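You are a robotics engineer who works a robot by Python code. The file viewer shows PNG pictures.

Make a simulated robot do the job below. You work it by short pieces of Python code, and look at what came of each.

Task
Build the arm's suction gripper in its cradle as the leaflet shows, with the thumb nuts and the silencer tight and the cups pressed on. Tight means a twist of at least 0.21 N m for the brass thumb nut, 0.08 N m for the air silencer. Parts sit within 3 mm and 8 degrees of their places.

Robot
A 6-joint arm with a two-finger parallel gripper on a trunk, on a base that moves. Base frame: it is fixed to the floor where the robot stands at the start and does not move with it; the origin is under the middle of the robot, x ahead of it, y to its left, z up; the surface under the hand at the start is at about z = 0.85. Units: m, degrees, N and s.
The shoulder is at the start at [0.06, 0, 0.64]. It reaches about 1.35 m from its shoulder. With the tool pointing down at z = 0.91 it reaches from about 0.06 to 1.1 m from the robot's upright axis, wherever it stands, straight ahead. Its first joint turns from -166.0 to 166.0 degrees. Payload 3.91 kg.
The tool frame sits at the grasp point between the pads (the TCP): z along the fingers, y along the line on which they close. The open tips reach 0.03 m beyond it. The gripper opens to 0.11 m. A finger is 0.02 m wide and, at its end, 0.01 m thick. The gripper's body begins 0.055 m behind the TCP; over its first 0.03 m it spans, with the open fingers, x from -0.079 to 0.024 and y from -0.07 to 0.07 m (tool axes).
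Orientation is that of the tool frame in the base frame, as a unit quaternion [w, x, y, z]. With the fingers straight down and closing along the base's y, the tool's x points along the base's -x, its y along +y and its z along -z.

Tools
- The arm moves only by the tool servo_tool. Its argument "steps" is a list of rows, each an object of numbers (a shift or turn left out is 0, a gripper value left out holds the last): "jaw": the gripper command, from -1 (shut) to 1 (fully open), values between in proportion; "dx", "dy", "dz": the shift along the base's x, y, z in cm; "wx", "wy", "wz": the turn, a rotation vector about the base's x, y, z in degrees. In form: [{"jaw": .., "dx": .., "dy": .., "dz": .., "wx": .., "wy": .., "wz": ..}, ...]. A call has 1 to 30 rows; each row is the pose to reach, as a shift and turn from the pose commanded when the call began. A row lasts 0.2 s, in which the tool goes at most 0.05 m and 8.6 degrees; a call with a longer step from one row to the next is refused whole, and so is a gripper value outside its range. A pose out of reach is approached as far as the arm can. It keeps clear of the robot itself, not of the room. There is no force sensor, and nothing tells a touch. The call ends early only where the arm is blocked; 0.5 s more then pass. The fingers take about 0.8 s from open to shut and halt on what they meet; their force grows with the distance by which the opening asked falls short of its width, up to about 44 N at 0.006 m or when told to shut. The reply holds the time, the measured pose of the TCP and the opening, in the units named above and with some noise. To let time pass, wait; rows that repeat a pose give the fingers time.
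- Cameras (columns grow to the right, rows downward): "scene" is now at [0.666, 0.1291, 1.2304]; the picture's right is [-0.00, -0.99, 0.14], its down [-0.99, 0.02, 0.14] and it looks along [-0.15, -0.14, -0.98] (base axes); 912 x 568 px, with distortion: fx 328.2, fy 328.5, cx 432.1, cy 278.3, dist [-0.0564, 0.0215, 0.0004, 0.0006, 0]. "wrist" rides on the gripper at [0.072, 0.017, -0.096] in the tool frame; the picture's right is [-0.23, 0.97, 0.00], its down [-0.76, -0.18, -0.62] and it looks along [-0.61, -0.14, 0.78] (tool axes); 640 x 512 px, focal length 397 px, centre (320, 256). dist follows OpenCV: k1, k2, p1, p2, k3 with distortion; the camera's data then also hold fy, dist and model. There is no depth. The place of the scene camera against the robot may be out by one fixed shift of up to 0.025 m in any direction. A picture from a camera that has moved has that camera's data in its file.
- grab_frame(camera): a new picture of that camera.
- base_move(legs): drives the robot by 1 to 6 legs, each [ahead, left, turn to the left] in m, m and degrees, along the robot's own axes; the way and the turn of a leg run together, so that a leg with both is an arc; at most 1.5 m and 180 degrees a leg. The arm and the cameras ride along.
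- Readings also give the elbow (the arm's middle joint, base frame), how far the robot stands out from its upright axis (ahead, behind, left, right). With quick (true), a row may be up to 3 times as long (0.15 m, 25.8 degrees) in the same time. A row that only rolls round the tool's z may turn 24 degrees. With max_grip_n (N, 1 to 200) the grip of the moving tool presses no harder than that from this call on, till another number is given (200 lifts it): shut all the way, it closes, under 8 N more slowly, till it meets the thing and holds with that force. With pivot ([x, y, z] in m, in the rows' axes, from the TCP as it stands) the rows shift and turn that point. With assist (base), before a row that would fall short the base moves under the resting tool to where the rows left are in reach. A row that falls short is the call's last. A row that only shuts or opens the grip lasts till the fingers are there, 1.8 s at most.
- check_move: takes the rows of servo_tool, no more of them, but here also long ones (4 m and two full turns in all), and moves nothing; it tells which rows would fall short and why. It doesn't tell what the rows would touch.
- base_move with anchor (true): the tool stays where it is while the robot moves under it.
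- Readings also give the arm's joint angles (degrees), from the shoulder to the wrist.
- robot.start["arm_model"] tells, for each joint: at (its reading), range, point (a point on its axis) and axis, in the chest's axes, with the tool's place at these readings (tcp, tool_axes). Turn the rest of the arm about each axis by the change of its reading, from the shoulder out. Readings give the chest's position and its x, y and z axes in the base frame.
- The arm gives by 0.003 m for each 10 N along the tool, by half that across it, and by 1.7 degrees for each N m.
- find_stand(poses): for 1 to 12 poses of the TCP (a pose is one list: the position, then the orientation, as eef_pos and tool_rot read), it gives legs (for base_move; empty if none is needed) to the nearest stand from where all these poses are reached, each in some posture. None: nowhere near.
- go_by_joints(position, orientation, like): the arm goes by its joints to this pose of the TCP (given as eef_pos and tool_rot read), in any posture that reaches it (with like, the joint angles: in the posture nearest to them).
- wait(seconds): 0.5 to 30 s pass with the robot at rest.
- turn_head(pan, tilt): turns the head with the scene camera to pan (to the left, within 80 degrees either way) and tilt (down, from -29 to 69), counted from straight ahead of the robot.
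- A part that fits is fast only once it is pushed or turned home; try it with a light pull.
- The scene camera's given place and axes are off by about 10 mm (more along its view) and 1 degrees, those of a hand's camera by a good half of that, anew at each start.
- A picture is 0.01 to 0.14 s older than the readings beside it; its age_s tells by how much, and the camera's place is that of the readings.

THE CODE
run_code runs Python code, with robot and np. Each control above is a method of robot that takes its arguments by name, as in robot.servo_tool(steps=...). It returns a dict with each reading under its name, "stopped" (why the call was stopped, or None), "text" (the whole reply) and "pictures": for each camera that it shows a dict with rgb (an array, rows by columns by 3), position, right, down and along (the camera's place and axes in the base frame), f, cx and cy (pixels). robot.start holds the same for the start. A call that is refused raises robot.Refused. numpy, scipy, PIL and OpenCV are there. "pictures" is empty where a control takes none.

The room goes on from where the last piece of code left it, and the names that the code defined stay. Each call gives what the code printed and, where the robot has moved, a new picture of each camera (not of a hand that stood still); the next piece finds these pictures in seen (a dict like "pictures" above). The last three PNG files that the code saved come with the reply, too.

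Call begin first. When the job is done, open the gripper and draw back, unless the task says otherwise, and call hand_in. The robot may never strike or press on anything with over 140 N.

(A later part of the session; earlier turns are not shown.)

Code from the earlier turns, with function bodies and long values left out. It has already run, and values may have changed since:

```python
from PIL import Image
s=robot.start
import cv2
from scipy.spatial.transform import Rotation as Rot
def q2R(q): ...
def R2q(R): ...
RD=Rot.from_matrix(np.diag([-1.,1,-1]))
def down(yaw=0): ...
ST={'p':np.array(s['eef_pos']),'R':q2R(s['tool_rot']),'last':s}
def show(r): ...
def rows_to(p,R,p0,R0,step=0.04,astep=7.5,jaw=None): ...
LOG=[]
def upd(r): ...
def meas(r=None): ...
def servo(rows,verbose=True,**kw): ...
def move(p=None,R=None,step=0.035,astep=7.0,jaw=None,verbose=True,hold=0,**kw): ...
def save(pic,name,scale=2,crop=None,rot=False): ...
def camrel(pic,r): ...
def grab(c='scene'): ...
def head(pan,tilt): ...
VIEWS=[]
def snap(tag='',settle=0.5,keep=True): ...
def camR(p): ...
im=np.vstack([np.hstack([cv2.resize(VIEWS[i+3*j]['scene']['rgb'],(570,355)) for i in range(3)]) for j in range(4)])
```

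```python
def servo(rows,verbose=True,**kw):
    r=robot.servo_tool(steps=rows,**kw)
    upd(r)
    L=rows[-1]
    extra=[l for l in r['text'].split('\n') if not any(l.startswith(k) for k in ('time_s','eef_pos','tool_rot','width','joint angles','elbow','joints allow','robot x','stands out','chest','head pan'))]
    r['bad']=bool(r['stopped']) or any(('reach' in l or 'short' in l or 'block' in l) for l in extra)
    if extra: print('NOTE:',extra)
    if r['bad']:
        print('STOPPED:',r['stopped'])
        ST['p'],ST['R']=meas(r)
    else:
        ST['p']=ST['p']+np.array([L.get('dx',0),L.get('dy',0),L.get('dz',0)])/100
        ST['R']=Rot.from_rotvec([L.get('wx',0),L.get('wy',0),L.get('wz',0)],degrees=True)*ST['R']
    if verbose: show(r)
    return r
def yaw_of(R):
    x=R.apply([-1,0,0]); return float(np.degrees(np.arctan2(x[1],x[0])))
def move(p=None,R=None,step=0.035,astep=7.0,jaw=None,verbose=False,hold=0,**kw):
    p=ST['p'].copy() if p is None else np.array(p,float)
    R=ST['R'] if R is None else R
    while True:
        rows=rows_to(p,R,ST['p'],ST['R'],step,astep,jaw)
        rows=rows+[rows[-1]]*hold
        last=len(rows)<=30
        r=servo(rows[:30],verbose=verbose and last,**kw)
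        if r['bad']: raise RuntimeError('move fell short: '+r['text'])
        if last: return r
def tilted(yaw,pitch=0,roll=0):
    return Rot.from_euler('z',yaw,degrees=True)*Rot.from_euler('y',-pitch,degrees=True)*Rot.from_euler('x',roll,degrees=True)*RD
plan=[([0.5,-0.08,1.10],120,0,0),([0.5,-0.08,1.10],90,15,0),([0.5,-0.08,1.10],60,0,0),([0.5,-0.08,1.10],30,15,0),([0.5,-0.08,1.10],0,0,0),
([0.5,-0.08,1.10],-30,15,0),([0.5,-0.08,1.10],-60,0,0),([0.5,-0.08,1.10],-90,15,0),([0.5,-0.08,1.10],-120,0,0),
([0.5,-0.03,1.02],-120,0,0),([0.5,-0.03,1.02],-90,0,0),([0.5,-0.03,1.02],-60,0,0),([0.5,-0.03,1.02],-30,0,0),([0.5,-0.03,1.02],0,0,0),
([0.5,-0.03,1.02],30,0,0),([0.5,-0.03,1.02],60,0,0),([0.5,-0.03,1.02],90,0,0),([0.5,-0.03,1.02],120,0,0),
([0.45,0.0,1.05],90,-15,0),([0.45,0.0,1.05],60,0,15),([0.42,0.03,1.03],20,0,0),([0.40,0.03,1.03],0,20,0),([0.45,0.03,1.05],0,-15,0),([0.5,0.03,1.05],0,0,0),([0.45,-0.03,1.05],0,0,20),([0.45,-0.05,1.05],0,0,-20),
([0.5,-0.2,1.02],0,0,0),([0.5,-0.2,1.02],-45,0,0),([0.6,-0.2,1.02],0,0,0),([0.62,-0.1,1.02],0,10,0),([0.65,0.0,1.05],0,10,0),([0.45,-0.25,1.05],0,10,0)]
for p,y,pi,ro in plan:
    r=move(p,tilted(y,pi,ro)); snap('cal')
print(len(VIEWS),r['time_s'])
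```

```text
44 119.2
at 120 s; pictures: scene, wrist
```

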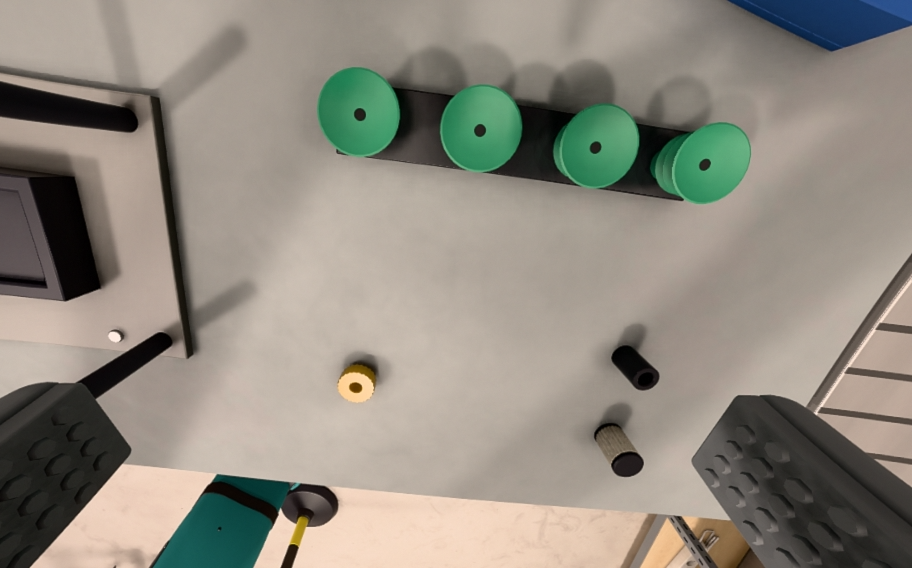

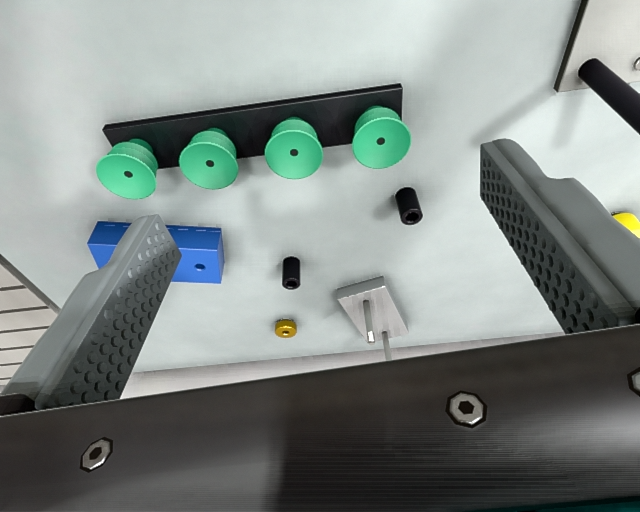

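```python
from scipy.optimize import least_squares
from scipy import ndimage as ndi
import pickle
# nominal mounts
def mean_rot(Rs): return Rot.concatenate(Rs).mean()
NOM={}
for c in ('wrist','scene'):
    P=[];Q=[]
    for v in VIEWS:
        p,R=meas(v['r']); P.append(R.inv().apply(v[c]['position']-p)); Q.append(R.inv()*camR(v[c]))
    NOM[c]=(np.mean(P,0),mean_rot(Q))
    print(c,NOM[c][0]*1000,np.std(P,0)*1000,np.std([(q*NOM[c][1].inv()).as_rotvec(degrees=True) for q in Q],0))
def fuse(v):
    p,R=meas(v['r']); Rs=[R]
    for c in ('wrist','scene'): Rs.append(camR(v[c])*NOM[c][1].inv())
    Rm=mean_rot(Rs)
    Ps=[p]+[v[c]['position']-Rm.apply(NOM[c][0]) for c in ('wrist','scene')]
    v['p'],v['R']=np.mean(Ps,0),Rm
    return np.array(Ps),Rs
D=[];E=[]
for v in VIEWS:
    Ps,Rs=fuse(v); 
    if v['tag']=='cal':
        D.append((Ps-v['cp'])*1000); E.append([(q*v['cR'].inv()).as_rotvec(degrees=True) for q in Rs])
D=np.array(D);E=np.array(E)
print('mean',D.mean(0),'std',D.std(0),'pair',(D[:,0]-D[:,1]).std(0),(D[:,0]-D[:,2]).std(0),(D[:,1]-D[:,2]).std(0))
print('rot mean',E.mean(0),'std',E.std(0),'pair',(E[:,0]-E[:,1]).std(0),(E[:,0]-E[:,2]).std(0),(E[:,1]-E[:,2]).std(0))
CAL={'wrist':dict(p=NOM['wrist'][0].copy(),R=NOM['wrist'][1],s=np.zeros(3),K=np.array([397.3,397.3,319.5,255.5]),d=np.zeros(4)),
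     'scene':dict(p=NOM['scene'][0].copy(),R=NOM['scene'][1],s=np.zeros(3),K=np.array([328.2,328.5,432.1,278.3]),d=np.array([-0.0564,0.0215,0.0004,0.0006]))}
def campose(v,c,cal=None):
    k=(cal or CAL)[c]
    return v['p']+v['R'].apply(k['p'])+k['s'], (v['R']*k['R']).as_matrix()
def projc(Xc,k):
    x=Xc[...,0]/Xc[...,2]; y=Xc[...,1]/Xc[...,2]; r2=x*x+y*y; d=k['d']
    f=1+d[0]*r2+d[1]*r2*r2
    xd=x*f+2*d[2]*x*y+d[3]*(r2+2*x*x); yd=y*f+d[2]*(r2+2*y*y)+2*d[3]*x*y
    return np.stack([k['K'][0]*xd+k['K'][2],k['K'][1]*yd+k['K'][3]],-1)
def proj(v,c,X,cal=None):
    C,M=campose(v,c,cal); return projc((np.asarray(X,float)-C)@M,(cal or CAL)[c])
def depth(v,c,X):
    C,M=campose(v,c); return ((np.asarray(X,float)-C)@M)[...,2]
def ray(v,c,uv):
    k=CAL[c]; K=np.array([[k['K'][0],0,k['K'][2]],[0,k['K'][1],k['K'][3]],[0,0,1]])
    n=cv2.undistortPointsIter(np.array(uv,float).reshape(-1,1,2),K,k['d'],None,None,(3,50,1e-10)).reshape(-1,2)
    C,M=campose(v,c); d=np.c_[n,np.ones(len(n))]@M.T
    return C,(d/np.linalg.norm(d,axis=1,keepdims=True)).reshape(np.shape(uv)[:-1]+(3,))
def onz(v,c,uv,z):
    C,d=ray(v,c,uv); return C+d*((z-C[2])/d[...,2])[...,None]
def tri(obs):
    A=np.zeros((3,3));b=np.zeros(3);rs=[]
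    for v,c,uv in obs:
        C,d=ray(v,c,uv); M=np.eye(3)-np.outer(d,d); A+=M; b+=M@C; rs.append((C,M))
    X=np.linalg.solve(A,b)
    return X,np.array([np.linalg.norm(M@(X-C)) for C,M in rs])
def cupholes(rgb):
    a=rgb.astype(float); g=(a[...,1]-a[...,0]>25)&(a[...,1]-a[...,2]>8)
    f=ndi.binary_fill_holes(g); h=f&~g
    lab,n=ndi.label(h); out=[]
    for i,sl in enumerate(ndi.find_objects(lab)):
        m=lab==i+1
        if not 5<m.sum()<400: continue
        md=ndi.binary_dilation(m,iterations=2); ring=ndi.binary_dilation(m,iterations=4)&~md
        if g[ring].mean()<0.97: continue
        bg=np.median(a[...,1][ring]); w=np.clip(bg*0.9-a[...,1],0,bg*0.4)*md
        if a[...,1][m].min()>0.62*bg: continue
        yy,xx=np.nonzero(md); out.append([(xx*w[md]).sum()/w.sum(),(yy*w[md]).sum()/w.sum()])
    return np.array(out).reshape(-1,2)
for v in VIEWS:
    v['cups']={c:cupholes(v[c]['rgb']) for c in ('wrist','scene')}
print([(len(v['cups']['wrist']),len(v['cups']['scene'])) for v in VIEWS])
v=VIEWS[-1]
for c in ('wrist','scene'): print(onz(v,c,v['cups'][c],0.89))
```

```text
wrist [ 72.5529  17.345  -94.6324] [1.2253 0.9345 0.9659] [0.0782 0.0758 0.0738]
scene [-43.685    0.1002  -4.0768] [0.6754 0.6738 0.5873] [0.0566 0.0726 0.0472]
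mean [[-1.025   0.0875 -1.2969]
 [-1.0037  0.5925 -1.4383]
 [-1.1672  0.1914 -1.3385]] std [[1.0407 0.6518 0.6391]
 [0.9713 0.6327 0.6627]
 [0.4821 0.3657 0.3366]] pair [1.0638 0.8876 0.9573] [0.764  0.5772 0.5297] [0.8139 0.6385 0.6478]
rot mean [[-0.0834  0.0251 -0.1579]
 [-0.0827  0.0197 -0.149 ]
 [-0.0894  0.0217 -0.1532]] std [[0.2218 0.1853 0.097 ]
 [0.2124 0.2031 0.0983]
 [0.1975 0.185  0.074 ]] pair [0.0832 0.0688 0.0604] [0.0724 0.0525 0.0424] [0.0473 0.0491 0.0478]
[(2, 4), (1, 4), (0, 4), (0, 4), (0, 4), (0, 0), (3, 4), (2, 3), (0, 2), (0, 1), (0, 2), (0, 3), (0, 3), (0, 4), (0, 4), (0, 2), (3, 6), (1, 7), (0, 0), (1, 1), (2, 0), (1, 0), (0, 0), (0, 0), (0, 0), (1, 1), (0, 1), (0, 4), (0, 3), (0, 3), (0, 0), (0, 3), (0, 0), (0, 0), (0, 0), (0, 0), (0, 0), (0, 7), (4, 5), (4, 2), (0, 6), (0, 3), (0, 1), (4, 4)]
[[ 0.5198 -0.2169  0.89  ]
 [ 0.5135 -0.2773  0.89  ]
 [ 0.5071 -0.3377  0.89  ]
 [ 0.5009 -0.3981  0.89  ]]
[[ 0.5139 -0.2157  0.89  ]
 [ 0.5065 -0.2732  0.89  ]
 [ 0.4991 -0.3307  0.89  ]
 [ 0.4916 -0.3884  0.89  ]]
at 120 s; pictures: none, as the robot has not moved
```

```python
def fuse(v):
    M=np.array([v['scene']['right'],v['scene']['down'],v['scene']['along']]).T
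    U,_,Vt=np.linalg.svd(M); Rc=Rot.from_matrix(U@Vt)
    v['R']=Rc*NOM['scene'][1].inv(); v['p']=v['scene']['position']-v['R'].apply(NOM['scene'][0])
for v in VIEWS: fuse(v)
def cupholes(rgb):
    a=rgb.astype(float); G=cv2.GaussianBlur(a[...,1],(0,0),0.8)
    g=(a[...,1]-a[...,0]>25)&(a[...,1]-a[...,2]>8)
    f=ndi.binary_fill_holes(g)
    bg=cv2.morphologyEx(G,cv2.MORPH_CLOSE,cv2.getStructuringElement(cv2.MORPH_ELLIPSE,(23,23)))
    h=ndi.binary_erosion(f,iterations=3)&(G<0.7*bg)
    lab,n=ndi.label(h); out=[]
    for i,sl in enumerate(ndi.find_objects(lab)):
        m=lab==i+1
        if not 4<m.sum()<400: continue
        md=ndi.binary_dilation(m,iterations=2); ring=ndi.binary_dilation(m,iterations=4)&~md
        if g[ring].mean()<0.99 or G[ring].min()<0.75*np.median(G[ring]): continue
        w=np.clip(0.9-a[...,1]/bg,0,0.4)*md
        yy,xx=np.nonzero(md); out.append([(xx*w[md]).sum()/w.sum(),(yy*w[md]).sum()/w.sum()])
    return np.array(out).reshape(-1,2)
for v in VIEWS: v['cups']={c:cupholes(v[c]['rgb']) for c in ('wrist','scene')}
print([(len(v['cups']['wrist']),len(v['cups']['scene'])) for v in VIEWS])
LM={'cup%d'%i:np.array(x) for i,x in enumerate([[0.517,-0.2165,0.89],[0.51,-0.275,0.89],[0.503,-0.334,0.89],[0.496,-0.393,0.89]])}
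import copy
def BA(obs,intr=False,fscale=0.5,verbose=True):
    names=sorted({o[2] for o in obs}); ni={n:i for i,n in enumerate(names)}
    base=copy.deepcopy(CAL)
    G={}
    for c in ('wrist','scene'):
        oo=[o for o in obs if o[1]==c]
        G[c]=(np.array([o[0]['p'] for o in oo]),np.array([o[0]['R'].as_matrix() for o in oo]),np.array([ni[o[2]] for o in oo]),np.array([o[3] for o in oo]),oo)
    def unpack(x):
        cal=copy.deepcopy(base)
        cal['wrist']['p']=base['wrist']['p']+x[0:3]; cal['wrist']['R']=base['wrist']['R']*Rot.from_rotvec(x[3:6])
        cal['scene']['p']=base['scene']['p']+x[6:9]; cal['scene']['R']=base['scene']['R']*Rot.from_rotvec(x[9:12]); cal['scene']['s']=base['scene']['s']+x[12:15]
        if intr:
            cal['wrist']['K']=base['wrist']['K']+100*x[[15,15,16,17]]; cal['scene']['K']=base['scene']['K']+100*x[[18,18,19,20]]
            cal['wrist']['d']=base['wrist']['d']+np.r_[x[21],0,0,0]; cal['scene']['d']=base['scene']['d']+np.r_[x[22:24],0,0]
        return cal,x[24:].reshape(-1,3)
    def res(x,flat=True):
        cal,X=unpack(x); out=[]
        for c in ('wrist','scene'):
            P,Rm,idx,uv,_=G[c]; k=cal[c]
            Xt=np.einsum('nij,ni->nj',Rm,X[idx]-P-k['s'])-k['p']
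            out.append(projc(Xt@k['R'].as_matrix(),k)-uv)
        return np.r_[np.concatenate(out).ravel(),x[15:24]*0.01] if flat else out
    x0=np.r_[np.zeros(24),np.array([LM[n] for n in names]).ravel()]
    sol=least_squares(res,x0,loss='soft_l1',f_scale=fscale,x_scale=0.001)
    sol=least_squares(res,sol.x,loss='cauchy',f_scale=fscale,x_scale=0.001)
    cal,X=unpack(sol.x); CAL.update(cal)
    for n in names: LM[n]=X[ni[n]].copy()
    rr=res(sol.x,False)
    if verbose:
        for c,e in zip(('wrist','scene'),rr):
            e=np.linalg.norm(e,axis=1); k=CAL[c]
            print(c,len(e),'median px',np.median(e).round(3),'90%',np.percentile(e,90).round(3),'p',k['p']*1000,'dR',(NOM[c][1].inv()*k['R']).as_rotvec(degrees=True),'s',k['s']*1000,k['K'],k['d'])
    return rr,G
for gate in (0.025,0.02,0.004):
    obs=[]
    for v in VIEWS:
        for c in ('wrist','scene'):
            for uv in v['cups'][c]:
                ds={n:np.linalg.norm(onz(v,c,uv,X[2])-X) for n,X in LM.items()}
                n=min(ds,key=ds.get)
                if ds[n]<gate: obs.append((v,c,n,uv))
    rr,G=BA(obs,fscale=1.0)
print(LM)
```

```text
[(4, 4), (1, 4), (0, 4), (0, 4), (0, 4), (0, 0), (4, 4), (2, 4), (0, 4), (0, 4), (0, 4), (0, 4), (0, 4), (0, 5), (0, 4), (0, 2), (3, 4), (4, 6), (4, 0), (4, 1), (4, 0), (2, 0), (1, 0), (2, 0), (0, 0), (1, 1), (0, 1), (0, 3), (0, 2), (0, 3), (0, 2), (0, 1), (0, 1), (1, 0), (0, 0), (0, 0), (0, 0), (4, 4), (4, 4), (4, 2), (0, 4), (0, 2), (0, 1), (4, 4)]
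wrist 53 median px 0.061 90% 0.106 p [ 70.8029  18.5598 -90.6075] dR [ 0.0028 -0.2474  0.2765] s [0. 0. 0.] [397.3 397.3 319.5 255.5] [0. 0. 0. 0.]
scene 86 median px 0.111 90% 0.226 p [-39.7329   5.206  -16.5995] dR [-0.4667  0.0995 -1.0371] s [13.8188 -8.6666 -6.4561] [328.2 328.5 432.1 278.3] [-0.0564  0.0215  0.0004  0.0006]
wrist 53 median px 0.065 90% 0.104 p [ 70.7977  18.5585 -90.609 ] dR [ 0.0034 -0.2472  0.2766] s [0. 0. 0.] [397.3 397.3 319.5 255.5] [0. 0. 0. 0.]
scene 100 median px 0.123 90% 0.236 p [-39.7073   5.1772 -16.6314] dR [-0.4628  0.0912 -1.0447] s [13.8243 -8.6703 -6.4464] [328.2 328.5 432.1 278.3] [-0.0564  0.0215  0.0004  0.0006]
wrist 53 median px 0.066 90% 0.102 p [ 70.7964  18.557  -90.6084] dR [ 0.0036 -0.2468  0.2765] s [0. 0. 0.] [397.3 397.3 319.5 255.5] [0. 0. 0. 0.]
scene 99 median px 0.12 90% 0.22 p [-39.7046   5.1705 -16.6329] dR [-0.4626  0.0908 -1.0457] s [13.8262 -8.6664 -6.447 ] [328.2 328.5 432.1 278.3] [-0.0564  0.0215  0.0004  0.0006]
{'cup0': array([ 0.521 , -0.2173,  0.889 ]), 'cup1': array([ 0.5144, -0.2769,  0.889 ]), 'cup2': array([ 0.5078, -0.3365,  0.8891]), 'cup3': array([ 0.5011, -0.3962,  0.889 ])}
at 120 s; pictures: none, as the robot has not moved
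```

```python
def snap(tag='',settle=0.5,keep=True):
    if settle: r=upd(robot.wait(seconds=settle))
    else: r=ST['last']
    v=dict(r=r,scene=grab('scene'),wrist=grab('wrist'),tag=tag,cp=ST['p'].copy(),cR=ST['R'])
    fuse(v)
    if keep: VIEWS.append(v)
    return v
def ortho(v,c,z,x0,x1,y0,y1,res=0.0005,grid=0.05):
    xs=np.arange(x1,x0,-res); ys=np.arange(y1,y0,-res)
    X,Y=np.meshgrid(xs,ys,indexing='ij'); P=np.stack([X,Y,np.full_like(X,z)],-1)
    C,M=campose(v,c); Xc=(P-C)@M; uv=projc(Xc,CAL[c]).astype(np.float32)
    bad=(Xc[...,2]<=0)|(np.hypot(Xc[...,0],Xc[...,1])>1.9*Xc[...,2]); uv[bad]=-10
    im=cv2.remap(v[c]['rgb'],uv[...,0],uv[...,1],cv2.INTER_CUBIC)
    if grid:
        for x in np.arange(np.ceil(x0/grid)*grid,x1,grid):
            i=int(round((x1-x)/res)); cv2.line(im,(0,i),(8,i),(255,0,255),1); cv2.putText(im,'%.3f'%x,(10,i+4),0,0.4,(255,0,255),1,cv2.LINE_AA)
            for y in np.arange(np.ceil(y0/grid)*grid,y1,grid):
                j=int(round((y1-y)/res)); cv2.drawMarker(im,(j,i),(255,0,255),0,5,1)
        for y in np.arange(np.ceil(y0/grid)*grid,y1,grid):
            j=int(round((y1-y)/res)); cv2.putText(im,'%.3f'%y,(j-18,12),0,0.4,(255,0,255),1,cv2.LINE_AA)
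    return im
r=move([0.5,-0.1,1.24],tilted(0,0))
r=move([0.6,0.05,1.27],tilted(0,15)); va=snap('top')
r=move([0.72,0.2,1.25],tilted(0,15)); vb=snap('top')
r=move([0.72,0.35,1.25],tilted(0,15)); vc=snap('top')
r=move([0.62,-0.15,1.25],tilted(0,20)); vd=snap('top')
a=ortho(vb,'scene',0.85,0.28,0.98,0.0,0.65,0.0007); b=ortho(vd,'scene',0.85,0.28,0.98,-0.55,0.2,0.0007)
Image.fromarray(np.hstack([a,b])).save('a.png')
```

```text
at 134 s; pictures: scene, wrist
```

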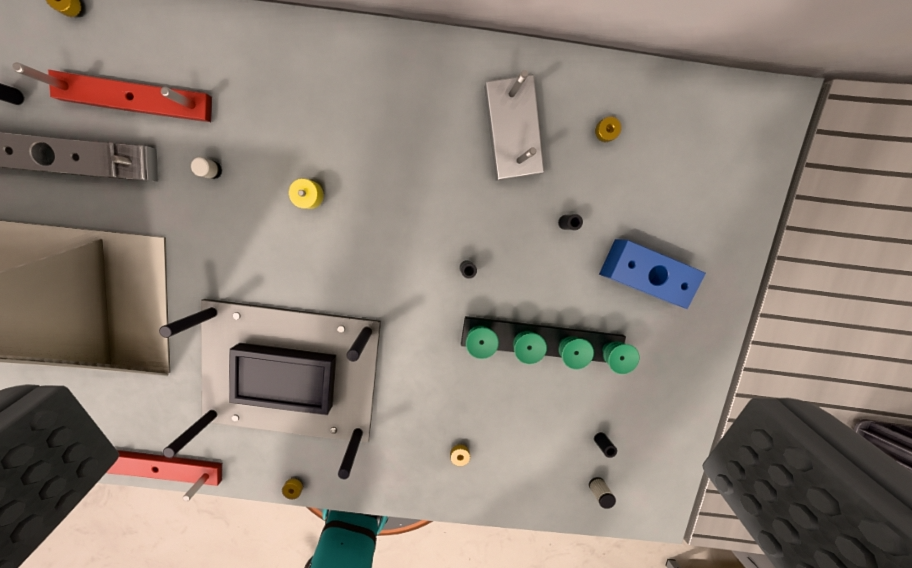

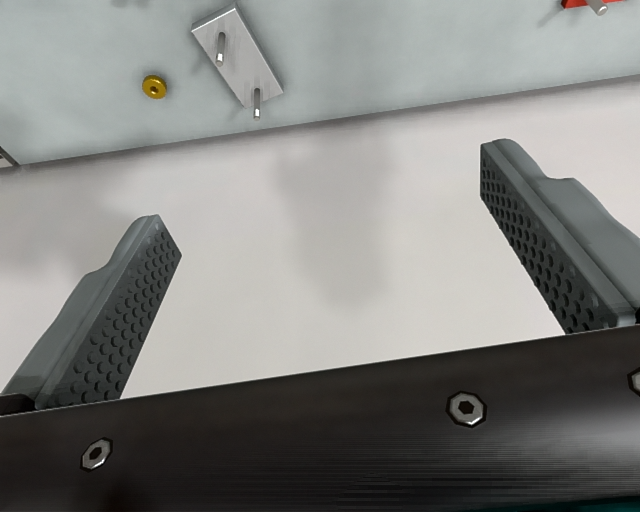

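View /workdir/runs/start0/a.png

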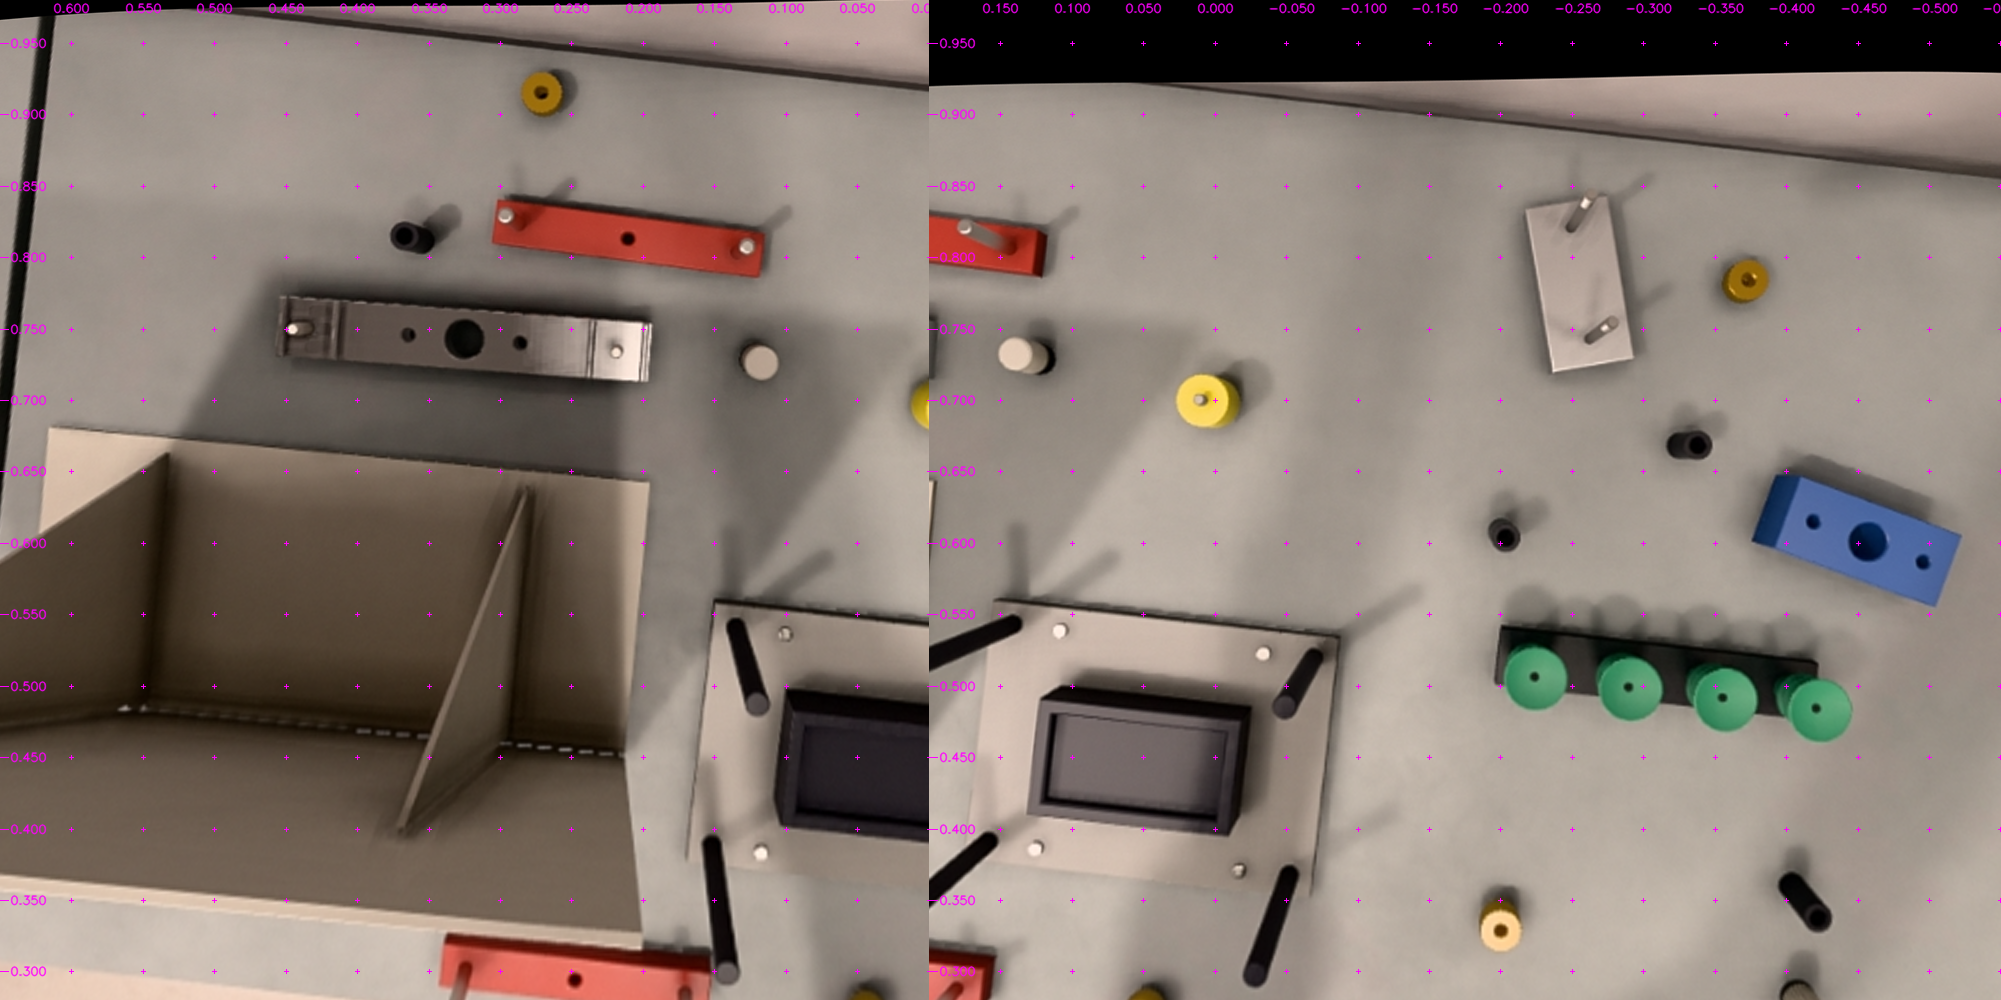

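```python
r=move([0.52,-0.17,1.2],tilted(0,0),jaw=-1)
SUP=[]
def roll_to(base,a0,a1):
    n=int(np.ceil(abs(a1-a0)/90)) or 1
    for a in np.linspace(a0,a1,n+1)[1:]: r=move(None,base*Rot.from_euler('z',-a,degrees=True))
    return r
cur=0; sgn=1
for th in [0,20,40]:
    base=tilted(0,th)
    r=move(None,base*Rot.from_euler('z',-cur,degrees=True))
    angs=list(range(-165,121,15 if th==0 else 30))[::sgn]; sgn=-sgn
    out=[]
    for a in angs:
        r=roll_to(base,cur,a); cur=a
        v=snap(keep=False,settle=0); r=v['r']
        d=v['R'].inv().apply([1,0,0]); h=r['stands out'][0]+r['robot x, y, heading'][0]-v['p'][0]
        SUP.append((d,h)); out.append((a,round(h*1000)))
    print(th,out)
r=move(None,tilted(cur,0)); r=roll_to(RD,cur,0)
show(r)
```

```text
0 [(-165, 101), (-150, 97), (-135, 90), (-120, 77), (-105, 61), (-90, 60), (-75, 62), (-60, 84), (-45, 101), (-30, 111), (-15, 114), (0, 109), (15, 115), (30, 111), (45, 100), (60, 83), (75, 59), (90, 59), (105, 59), (120, 59)]
20 [(105, 36), (75, 39), (45, 64), (15, 75), (-15, 75), (-45, 63), (-75, 37), (-105, 37), (-135, 45), (-165, 55)]
40 [(-165, 27), (-135, 28), (-105, 27), (-75, 27), (-45, 38), (-15, 42), (15, 43), (45, 39), (75, 27), (105, 27)]
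t 196.8 pos [0.5177, -0.1699, 1.1984] rot [0.002, 0.002, 1.0, -0.001] w 0.0001 J [20.3, -8.0, 0.0, 84.6, 0.0, 103.0, -20.2] stopped None
at 197 s; pictures: scene, wrist
```

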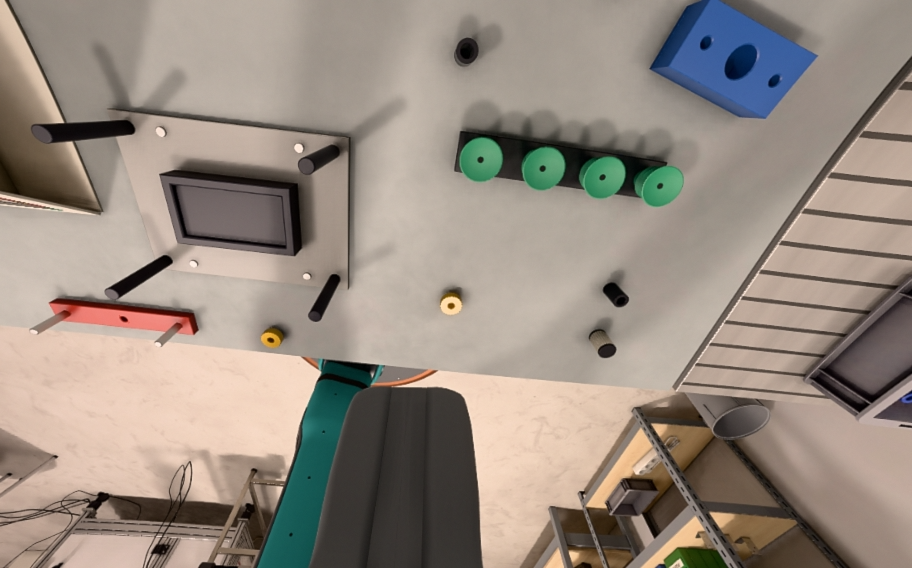

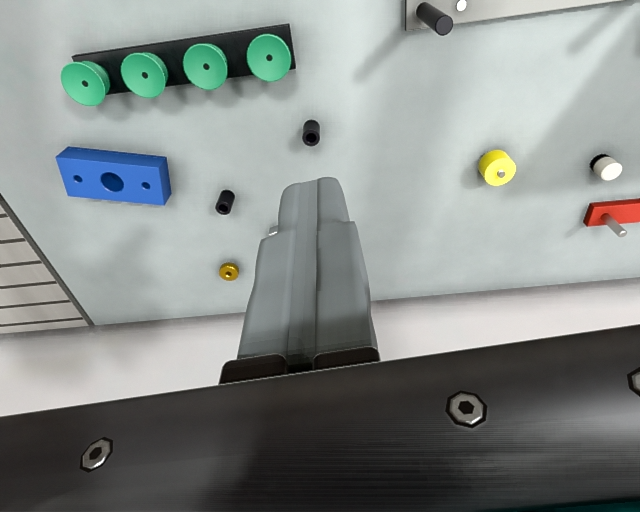

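```python
r=move(jaw=1,hold=4)
def circ(c,r,n=32,a0=0,a1=360):
    a=np.radians(np.linspace(a0,a1,n,endpoint=(a1-a0)<360)); u=np.c_[np.cos(a),np.sin(a),0*a]; t=np.c_[-np.sin(a),np.cos(a),0*a]
    return np.asarray(c)+r*u,t
def seg(a,b,n=12,m=0.1):
    a=np.asarray(a,float);b=np.asarray(b,float); s=np.linspace(m,1-m,n)[:,None]
    return a+(b-a)*s,np.tile((b-a)/np.linalg.norm(b-a),(n,1))
def rz(y): return Rot.from_euler('z',y,degrees=True).as_matrix()
def rect(c,yaw,lx,ly,n=12):
    M=rz(yaw); P=[np.asarray(c)+M@np.array([a*lx/2,b*ly/2,0]) for a,b in((1,1),(1,-1),(-1,-1),(-1,1))]
    return cat([seg(P[i],P[(i+1)%4],n) for i in range(4)])
def cat(L): return np.concatenate([l[0] for l in L]),np.concatenate([l[1] for l in L])
def sil(c,r,z0,z1,C,n=8):
    d=np.asarray(C[:2])-np.asarray(c[:2]); D=np.linalg.norm(d); a=np.arctan2(d[1],d[0]); b=np.arccos(min(1,r/max(D,1e-6)))
    return cat([seg([c[0]+r*np.cos(a+s*b),c[1]+r*np.sin(a+s*b),z0],[c[0]+r*np.cos(a+s*b),c[1]+r*np.sin(a+s*b),z1],n) for s in (1,-1)])
def arc(c,r,C,near=True,n=14,half=75):
    a=np.degrees(np.arctan2(C[1]-c[1],C[0]-c[0]))+(0 if near else 180); return circ(c,r,n,a-half,a+half)
def fimg(v,c):
    if 'f' not in v: v['f']={}
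    if c not in v['f']: v['f'][c]=cv2.GaussianBlur(np.sqrt(v[c]['rgb'].astype(np.float32)*255),(0,0),0.6).astype(np.float16)
    return v['f'][c].astype(np.float32)
def handhit(v,C,P):
    # is the line of sight C->P blocked by the fingers (boxes) ?
    Ct=v['R'].inv().apply(C-v['p']); Pt=v['R'].inv().apply(P-v['p']); w=v['r']['width']/2; D=Pt-Ct; hit=np.zeros(len(P),bool)
    D=np.where(abs(D)<1e-9,1e-9,D)
    for s in (1,-1):
        for lo,hi in (([-0.0105,w+0.0005,0.012],[0.0105,w+0.0105,0.0303]),([-0.0125,w+0.0005,-0.06],[0.0125,w+0.017,0.013])):
            lo=np.array(lo)*[1,s,1];hi=np.array(hi)*[1,s,1]
            t0=(lo-Ct)/D;t1=(hi-Ct)/D; a=np.minimum(t0,t1).max(1); b=np.maximum(t0,t1).min(1)
            hit|=(a<b)&(a<1)&(b>0)
    return hit
def visible(v,c,P,uv):
    H,W=v[c]['rgb'].shape[:2]; C,M=campose(v,c); Xc=(P-C)@M
    ok=(Xc[:,2]>0.01)&(np.hypot(Xc[:,0],Xc[:,1])<1.5*Xc[:,2])&(uv[:,0]>6)&(uv[:,0]<W-7)&(uv[:,1]>6)&(uv[:,1]<H-7)
    if c=='wrist': ok&=uv[:,1]<410-uv[:,0]*0.143
    return ok&~handhit(v,C,P)
def edgefit(vs,model,x0,free=None,win=(6,3,2,1.5),minn=8,gmin=2.0,verbose=True,prior=None,winmm=None):
    keys=list(x0); free=free or keys; x=dict(x0)
    sc=np.array([1.0 if k.startswith(('yaw','t')) else 0.001 for k in free])
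    for it,wn in enumerate(win):
        data=[]
        for v,c in vs:
            C,M=campose(v,c); out=model(x,C,v); P,T=out[:2]; uv=proj(v,c,P); t=proj(v,c,P+T*1e-4)-uv
            tl=np.linalg.norm(t,axis=1); t/=np.maximum(tl,1e-9)[:,None]; n=np.c_[-t[:,1],t[:,0]]
            ok=visible(v,c,P,uv)
            if len(out)>2: ok&=out[2]
            if ok.sum()<minn: continue
            w_=wn if winmm is None else max(1.5,wn*0.001*CAL[c]['K'][0]/np.median(depth(v,c,P[ok])))
            s=np.arange(-w_-1,w_+1.01,0.25); im=fimg(v,c); prof=0
            for o in (-1,0,1):
                Q=(uv[ok,None]+n[ok,None]*s[None,:,None]+o*t[ok,None]).astype(np.float32)
                prof=prof+cv2.remap(im,Q[...,0],Q[...,1],cv2.INTER_CUBIC,borderMode=cv2.BORDER_REPLICATE)/3
            g=np.linalg.norm(prof[:,4:]-prof[:,:-4],axis=2); ss=s[2:-2]
            pk=(g[:,1:-1]>=g[:,:-2])&(g[:,1:-1]>=g[:,2:])
            scv=np.sqrt(g[:,1:-1])*pk*np.exp(-0.5*(ss[1:-1]/(0.8*w_))**2); j=scv.argmax(1)+1; i=np.arange(len(j))
            a,b,cc=g[i,j-1],g[i,j],g[i,j+1]; off=ss[j]+0.25*np.clip(0.5*(a-cc)/np.minimum(a-2*b+cc,-1e-6),-1,1)
            good=(scv.max(1)>0)&(b>gmin); idx=np.nonzero(ok)[0][good]
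            if len(idx)<minn: continue
            data.append((v,c,C,M,idx,uv[idx]+n[idx]*off[good,None],n[idx],np.clip(b[good]/12,0.3,1)))
        if not data: print('no data'); return x
        def res(z,w=True):
            xx=dict(x); xx.update({k:x[k]+z[i]*sc[i] for i,k in enumerate(free)}); o=[]
            for v,c,C,M,idx,q,n,wt in data:
                P=model(xx,C,v)[0][idx]; o.append(((projc((P-C)@M,CAL[c])-q)*n).sum(1)*(wt if w else 1))
            o.append(np.array([(xx[k]-x0[k])/sc[i]*(prior or {}).get(k,0.02) for i,k in enumerate(free)]))
            return np.concatenate(o)
        sol=least_squares(res,np.zeros(len(free)),loss='cauchy',f_scale=max(0.3,wn/5),diff_step=None,x_scale=1,max_nfev=25)
        e=res(sol.x,False)
        x.update({k:x[k]+sol.x[i]*sc[i] for i,k in enumerate(free)})
    if verbose:
        cov=np.linalg.pinv(sol.jac.T@sol.jac); sd=np.sqrt(np.diag(cov))*max(0.3,1.5*np.median(abs(e)))
        print('views',len(data),'n',len(e),'med',np.median(abs(e)).round(2),' '.join('%s=%.2f(%.2f)'%(k,x[k]/sc[i],sd[i]) for i,k in enumerate(free)))
    x['_data']=[(d[0],d[1]) for d in data]
    return x
def clean(x): return {k:v for k,v in x.items() if not k.startswith('_')}
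def overlay(v,c,model,x,size=450,pad=0.25,pts=True):
    C,M=campose(v,c); P=model(x,C,v)[0]; uv=proj(v,c,P); H,W=v[c]['rgb'].shape[:2]
    u=np.clip(uv,0,[W,H]); lo=u.min(0);hi=u.max(0); cen=(lo+hi)/2; h=max((hi-lo).max()*(0.5+pad),14); s=size/(2*h)
    A=np.array([[s,0,size/2-s*cen[0]],[0,s,size/2-s*cen[1]]])
    im=cv2.warpAffine(v[c]['rgb'],A,(size,size),flags=cv2.INTER_CUBIC)
    if pts:
        for q in uv*s+A[:,2]:
            if abs(q).max()<5000: cv2.circle(im,(int(q[0]*8),int(q[1]*8)),9,(255,0,255),-1,cv2.LINE_AA,3)
    return im
def sheet(ims,name='a.png',cols=4):
    ims=list(ims)
    while len(ims)%cols and len(ims)>cols: ims.append(np.zeros_like(ims[0]))
    Image.fromarray(np.vstack([np.hstack(ims[i:i+cols]) for i in range(0,len(ims),cols)])).save(name)
def best(X,n=12,views=None,maxang=50,cams=('scene','wrist')):
    L=[]
    for v in (views or VIEWS):
        for c in cams:
            P=np.array([X],float); uv=proj(v,c,P); C,_=campose(v,c); d=C-P[0]; D=np.linalg.norm(d)
            H,W=v[c]['rgb'].shape[:2]
            if visible(v,c,P,uv)[0] and 25<uv[0,0]<W-25 and 25<uv[0,1]<H-25 and d[2]/D>np.cos(np.radians(maxang)): L.append((D/CAL[c]['K'][0],len(L),v,c))
    L.sort(key=lambda a:a[:2]); return [(l[2],l[3]) for l in L[:n]]
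def m_circle(x,C,v): return circ([x['x'],x['y'],x['z']],x['r'],32)
# rough triangulation for the cradle
for nm,a,b in [('post FL',(757,705),(1285-929,0)),]: pass
def o2(px,py,right): 
    return np.array([0.98-py*0.0007,(0.2-(px-929)*0.0007) if right else 0.65-px*0.0007,0.85])
def tri2(a,b): return tri([(vb,'scene',proj(vb,'scene',o2(*a,False))),(vd,'scene',proj(vd,'scene',o2(*b,True)))])
print('screw',tri2((785,634),(1059,631)),tri2((761,853),(1035,848)))
print('rim FL',tri2((806,707),(1042,699)),'yellowish silencer',tri2((761,362),(1016,354)),'pin',tri2((746,246),(965,227)))
print('post',tri([(vb,'scene',proj(vb,'scene',o2(757,705,False))),(vd,'scene',(165,331))]))
```

```text
screw (array([0.5414, 0.1028, 0.8598]), array([0.0002, 0.0002])) (array([0.3927, 0.1192, 0.8602]), array([0.0004, 0.0004]))
rim FL (array([0.5078, 0.0959, 0.8869]), array([0.0018, 0.0018])) yellowish silencer (array([0.7286, 0.1221, 0.8744]), array([0.0003, 0.0003])) pin (array([0.8028, 0.1362, 0.8996]), array([0.0001, 0.0001]))
post (array([0.5453, 0.1363, 0.9372]), array([0.0005, 0.0005]))
at 199 s; pictures: scene, wrist
```

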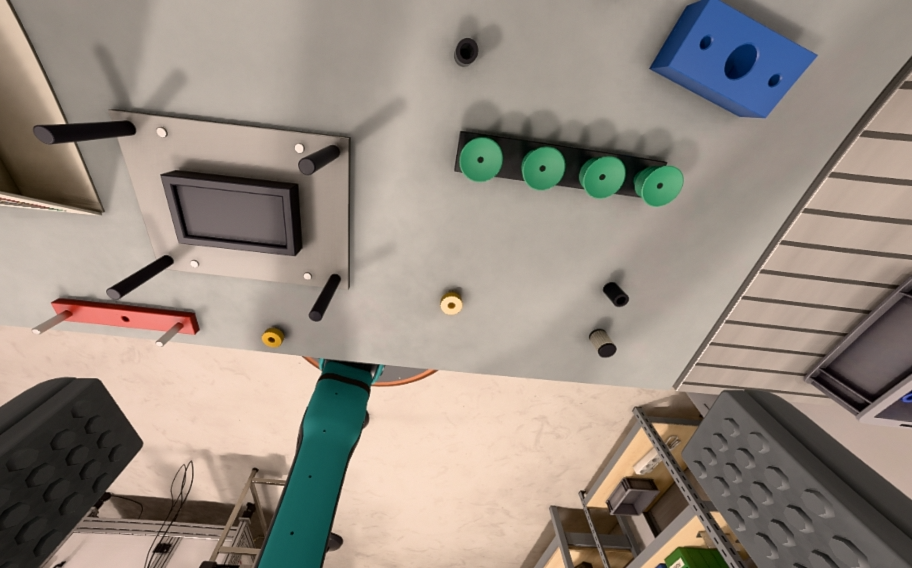

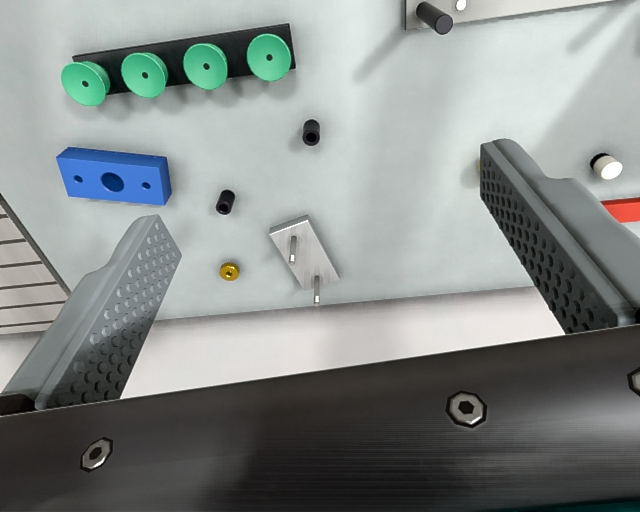

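```python
def m_posts(x,C,v):
    M=rz(x['yaw']); L=[]
    for a in (1,-1):
        for b in (1,-1):
            c=np.array([x['x'],x['y'],x['z']])+M@np.array([a*x['u'],b*x['w'],0])
            L+=[circ(c,x['r'],16),sil(c,x['r'],0.865,x['z'],C,8)]
    return cat(L)
vs=best([0.46,0.04,0.9],20)
fp=edgefit(vs,m_posts,dict(x=0.4595,y=0.043,z=0.937,yaw=-6.35,u=0.075,w=0.1025,r=0.006),win=(10,5,3,2,1.5))
def m_rim(x,C,v):
    c=[x['x'],x['y'],x['z']]
    return cat([rect(c,x['yaw'],x['a'],x['b']),rect(c,x['yaw'],x['A'],x['B'])])
fr=edgefit(vs,m_rim,dict(x=fp['x'],y=fp['y'],z=0.881,yaw=fp['yaw'],a=0.058,b=0.114,A=0.075,B=0.13),win=(5,4,3,2,1.5))
sheet([overlay(v,c,m_posts,fp,500,0.05) for v,c in vs[:12:4]]+[overlay(v,c,m_rim,fr,500,0.1) for v,c in vs[:12:4]],cols=3)
```

```text
views 20 n 1525 med 0.24 x=459.21(0.01) y=41.09(0.02) z=937.31(0.02) yaw=-6.35(0.00) u=74.96(0.01) w=103.95(0.02) r=6.77(0.01)
views 20 n 1661 med 0.19 x=459.23(0.01) y=41.07(0.01) z=880.72(0.02) yaw=-6.39(0.02) a=56.74(0.03) b=112.69(0.03) A=76.30(0.03) B=132.17(0.03)
at 199 s; pictures: a.png
```

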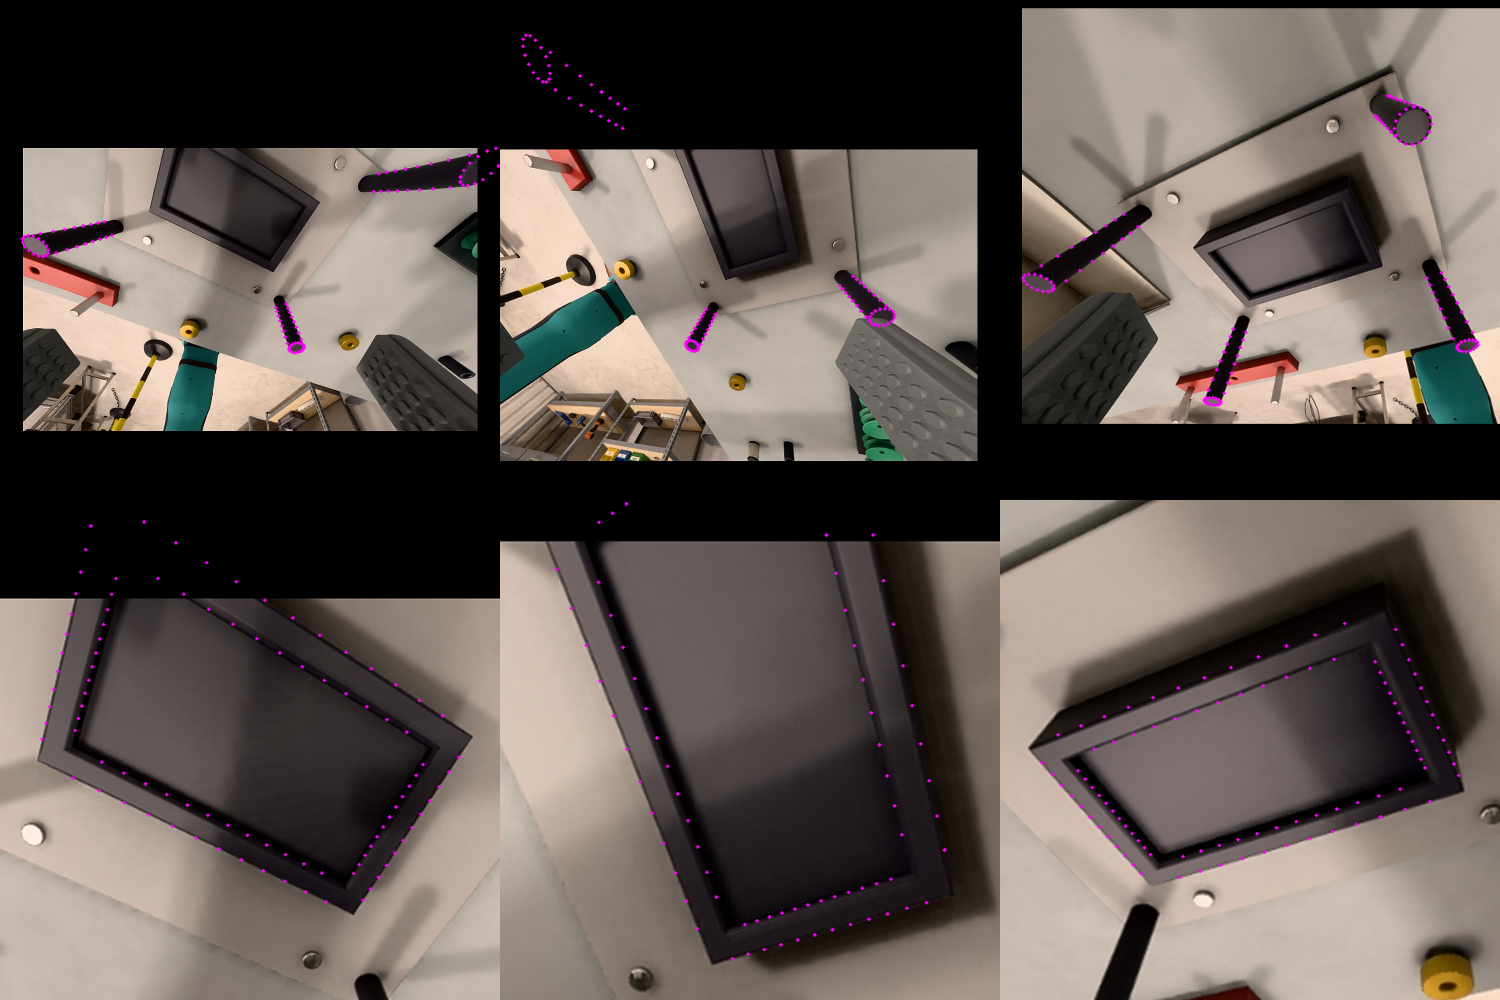

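```python
YAW=-6.35; CC=np.array([0.45922,0.04108,0]); MC=rz(YAW)
def W(u,w,z): return CC+MC@np.array([u,w,z])
def toC(P): return (np.asarray(P)-CC)@MC
# leaflet corners from earlier pictures
v0=dict(r=s,scene=s['pictures']['scene'],wrist=s['pictures']['wrist']); v0['p'],v0['R']=meas(s)
print('top right',toC(tri([(v0,'wrist',(421,143)),(vb,'scene',proj(vb,'scene',o2(641,948,False)))])[0]))
print('foot',toC(o2(625,753,False)),toC(o2(649,482,False)),toC(o2(50,428,False)),'wall',toC(o2(929,88,False)),toC(o2(230,12,False)),toC(o2(2000,176,True)))
AM=s['arm_model']; IDX=[0,1,3,4,5,6]
def fk(q):
    T=np.eye(4); pts=[]
    for i in range(7):
        a=np.array(AM['axis'][i]); p=np.array(AM['point'][i]); pts.append(T[:3,:3]@p+T[:3,3])
        if i==2: continue
        Rm=Rot.from_rotvec(a/np.linalg.norm(a)*np.radians(q[i]-AM['at'][i])).as_matrix(); E=np.eye(4);E[:3,:3]=Rm;E[:3,3]=p-Rm@p; T=T@E
    return T[:3,:3]@np.array(AM['tcp'])+T[:3,3],T[:3,:3]@np.array(AM['tool_axes']).T,np.array(pts)
def ik(p,R,q0=None,chest=None):
    r=ST['last']; c0=np.array(r['chest position'] if chest is None else chest); A=np.array(r['chest axes']).T
    pc=A.T@(np.asarray(p)-c0); Rc=A.T@R.as_matrix(); q0=np.array(r['joint angles'] if q0 is None else q0,float)
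    def f(z):
        q=q0.copy(); q[IDX]=z; t,M,_=fk(q); return np.r_[(t-pc)*5,Rot.from_matrix(M@Rc.T).as_rotvec()]
    so=least_squares(f,q0[IDX]); q=q0.copy(); q[IDX]=so.x
    return q,fk(q)[2]@A.T+c0,np.abs(so.fun).max()
def boxpts(lo,hi,d=0.008):
    ax=[np.linspace(l,h,max(2,int(np.ceil((h-l)/d))+1)) for l,h in zip(lo,hi)]; G=np.stack(np.meshgrid(*ax,indexing='ij'),-1).reshape(-1,3)
    return G[((abs(G-lo)<1e-9)|(abs(G-hi)<1e-9)).any(1)]
hb=np.vstack([boxpts([-0.03,-0.06,-0.14],[0.026,0.06,-0.055]),boxpts([-0.11,-0.037,-0.17],[-0.02,0.037,-0.038],0.006),boxpts([-0.11,-0.037,-0.17],[-0.02,0.037,-0.06],0.006),boxpts([-0.11,-0.037,-0.17],[-0.02,0.037,-0.085],0.006),boxpts([0.02,-0.025,-0.14],[0.098,0.05,-0.085],0.006),boxpts([0.02,-0.025,-0.14],[0.098,0.05,-0.11],0.006)])
for d,h in SUP: hb=hb[hb@d<=h+0.004]
def sd_box(P,c,M,h):
    q=np.abs((P-c)@M)-h; return np.linalg.norm(np.maximum(q,0),axis=1)+np.minimum(q.max(1),0)
def sd_cyl(P,c,r,z1):
    a=np.linalg.norm(P[:,:2]-c[:2],axis=1)-r; b=P[:,2]-z1
    return np.hypot(np.maximum(a,0),np.maximum(b,0))+np.minimum(np.maximum(a,b),0)
print(len(hb))
```

```text
top right [0.1237 0.1729 1.1152]
foot [-0.0252  0.1697  0.85  ] [0.1652 0.174  0.85  ] [0.1563 0.5949 0.85  ] wall [0.4609 0.0097 0.85  ] [0.4597 0.5018 0.85  ] [ 0.4605 -0.5432  0.85  ]
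5916
at 199 s; pictures: none, as the robot has not moved
```

```python
LA=np.arctan2(0.149,0.265); ML=MC@Rot.from_euler('y',LA).as_matrix()
LC=W(0.0495+0.002,0.384,0.9825)
OBS={}
def obst(P):
    o={'wall':0.460-toC(P)[:,0],'table':P[:,2]-0.85,
       'leaflet':np.minimum(sd_box(P,LC,ML,np.array([0.004,0.214,0.154])),np.minimum(sd_box(P,W(0.07,0.384,0.85),MC,np.array([0.096,0.214,0.005])),sd_box(P,W(0.11,0.384,0.93),MC,np.array([0.055,0.13,0.10])))),
       'posts':np.min([sd_cyl(P,W(a*0.075,b*0.104,0),0.007,0.9375) for a in (1,-1) for b in (1,-1)],0)}
    for k,f in OBS.items(): o[k]=f(P)
    return o
def handpts(p,R,w):
    F=np.vstack([np.vstack([boxpts([-0.01,w/2,0.012],[0.01,w/2+0.01,0.03],0.004),boxpts([-0.012,w/2,-0.055],[0.012,w/2+0.017,0.012],0.005)])*[1,sg,1] for sg in (1,-1)])
    return R.apply(F)+p,R.apply(hb)+p
def clear(p,R,w=0.06,skip=(),q0=None,lim=0.03,pr=True,chest=None):
    p=np.asarray(p,float); F,B=handpts(p,R,w); q,J,err=ik(p,R,q0,chest); out={}
    ln=lambda a,b:a+(b-a)*np.linspace(0,1,25)[:,None]
    A=np.vstack([ln(J[1],J[3]),ln(J[3],J[4]),ln(J[4],J[5]),ln(J[5],J[6])])
    for nm,P,rad in (('fing',F,0),('body',B,0),('arm',A,0.06)):
        if nm=='arm': P=P[toC(P)[:,0]>-0.2]
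        if len(P)==0: continue
        for k,d in obst(P).items():
            if k not in skip and d.min()-rad<lim: out[nm+'-'+k]=round(float(d.min()-rad)*1000)
    if pr: print('clear',out,'q',q.round(0),'' if err<1e-3 else 'IKERR %.3f'%err)
    return out
def m_cyl(x,C,v):
    c=[x['x'],x['y'],x['z']]; L=[circ(c,x['r'],28),sil(c,x['r'],x['z']-x['h'],x['z'],C,6)]
    if x.get('ri',0)>0: L.append(circ(c,x['ri'],16))
    return cat(L)
def guess(v,uv,z): return onz(v,'scene',np.array(uv,float),z)
G0=dict(nutA=(guess(vd,(460,457),0.866),0.0135,0.01,0.004),nutB=(guess(vd,(292,490),0.866),0.0135,0.01,0.004),nutC=(guess(vd,(610,128),0.866),0.0135,0.01,0.004),
 nutD=(onz(vb,'scene',proj(vb,'scene',o2(541,93,False)),0.866),0.0135,0.01,0.004),
 slA=(guess(vd,(469,270),0.88),0.009,0.028,0.005),slB=(guess(vd,(575,222),0.88),0.009,0.028,0.005),slC=(guess(vd,(610,451),0.88),0.009,0.028,0.005),
 slD=(onz(vb,'scene',proj(vb,'scene',o2(404,236,False)),0.88),0.009,0.028,0.005),filt=(guess(vd,(607,501),0.886),0.011,0.034,0),
 yel=(guess(vd,(304,193),0.882),0.017,0.022,0),sil=(guess(vd,(200,167),0.877),0.0115,0.018,0))
PART={}
for k,(X,r_,h,ri) in G0.items():
    vs=best(X,10,maxang=55); print(k,end=' ')
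    PART[k]=edgefit(vs,m_cyl,dict(x=X[0],y=X[1],z=X[2],r=r_,h=h,ri=ri),free=['x','y','z','r']+(['ri'] if ri else []),win=(6,4,3,2,1.5))
sheet([overlay(*PART[k]['_data'][i],m_cyl,PART[k],200,0.35) for k in PART for i in (0,1)],cols=8)
```

```text
nutA views 10 n 558 med 0.25 x=340.33(0.06) y=-198.34(0.04) z=864.58(0.07) r=13.43(0.03) ri=4.60(0.05)
nutB views 10 n 545 med 0.23 x=278.61(0.10) y=45.87(0.04) z=864.62(0.10) r=13.52(0.03) ri=4.67(0.04)
nutC views 10 n 563 med 0.2 x=779.53(0.14) y=-365.51(0.11) z=864.52(0.19) r=13.50(0.03) ri=3.94(0.06)
nutD views 5 n 285 med 0.22 x=910.35(0.12) y=268.87(0.05) z=863.74(0.21) r=13.30(0.05) ri=4.27(0.08)
slA views 10 n 558 med 0.27 x=607.87(0.03) y=-200.08(0.03) z=879.37(0.06) r=9.31(0.02) ri=5.25(0.04)
slB views 10 n 562 med 0.23 x=667.98(0.04) y=-324.86(0.06) z=879.54(0.08) r=9.12(0.03) ri=4.98(0.05)
slC views 10 n 554 med 0.17 x=360.85(0.13) y=-402.97(0.20) z=879.77(0.26) r=8.93(0.03) ri=4.98(0.05)
slD views 4 n 229 med 0.14 x=811.73(0.06) y=355.39(0.07) z=878.96(0.14) r=9.14(0.04) ri=5.12(0.06)
filt views 10 n 396 med 0.21 x=283.94(0.29) y=-406.26(0.32) z=881.99(0.42) r=12.03(0.04)
yel views 10 n 396 med 0.23 x=697.48(0.02) y=-2.07(0.02) z=878.39(0.05) r=16.94(0.02)
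sil views 10 n 381 med 0.19 x=728.48(0.05) y=122.14(0.05) z=875.52(0.07) r=10.91(0.02)
at 199 s; pictures: a.png
```

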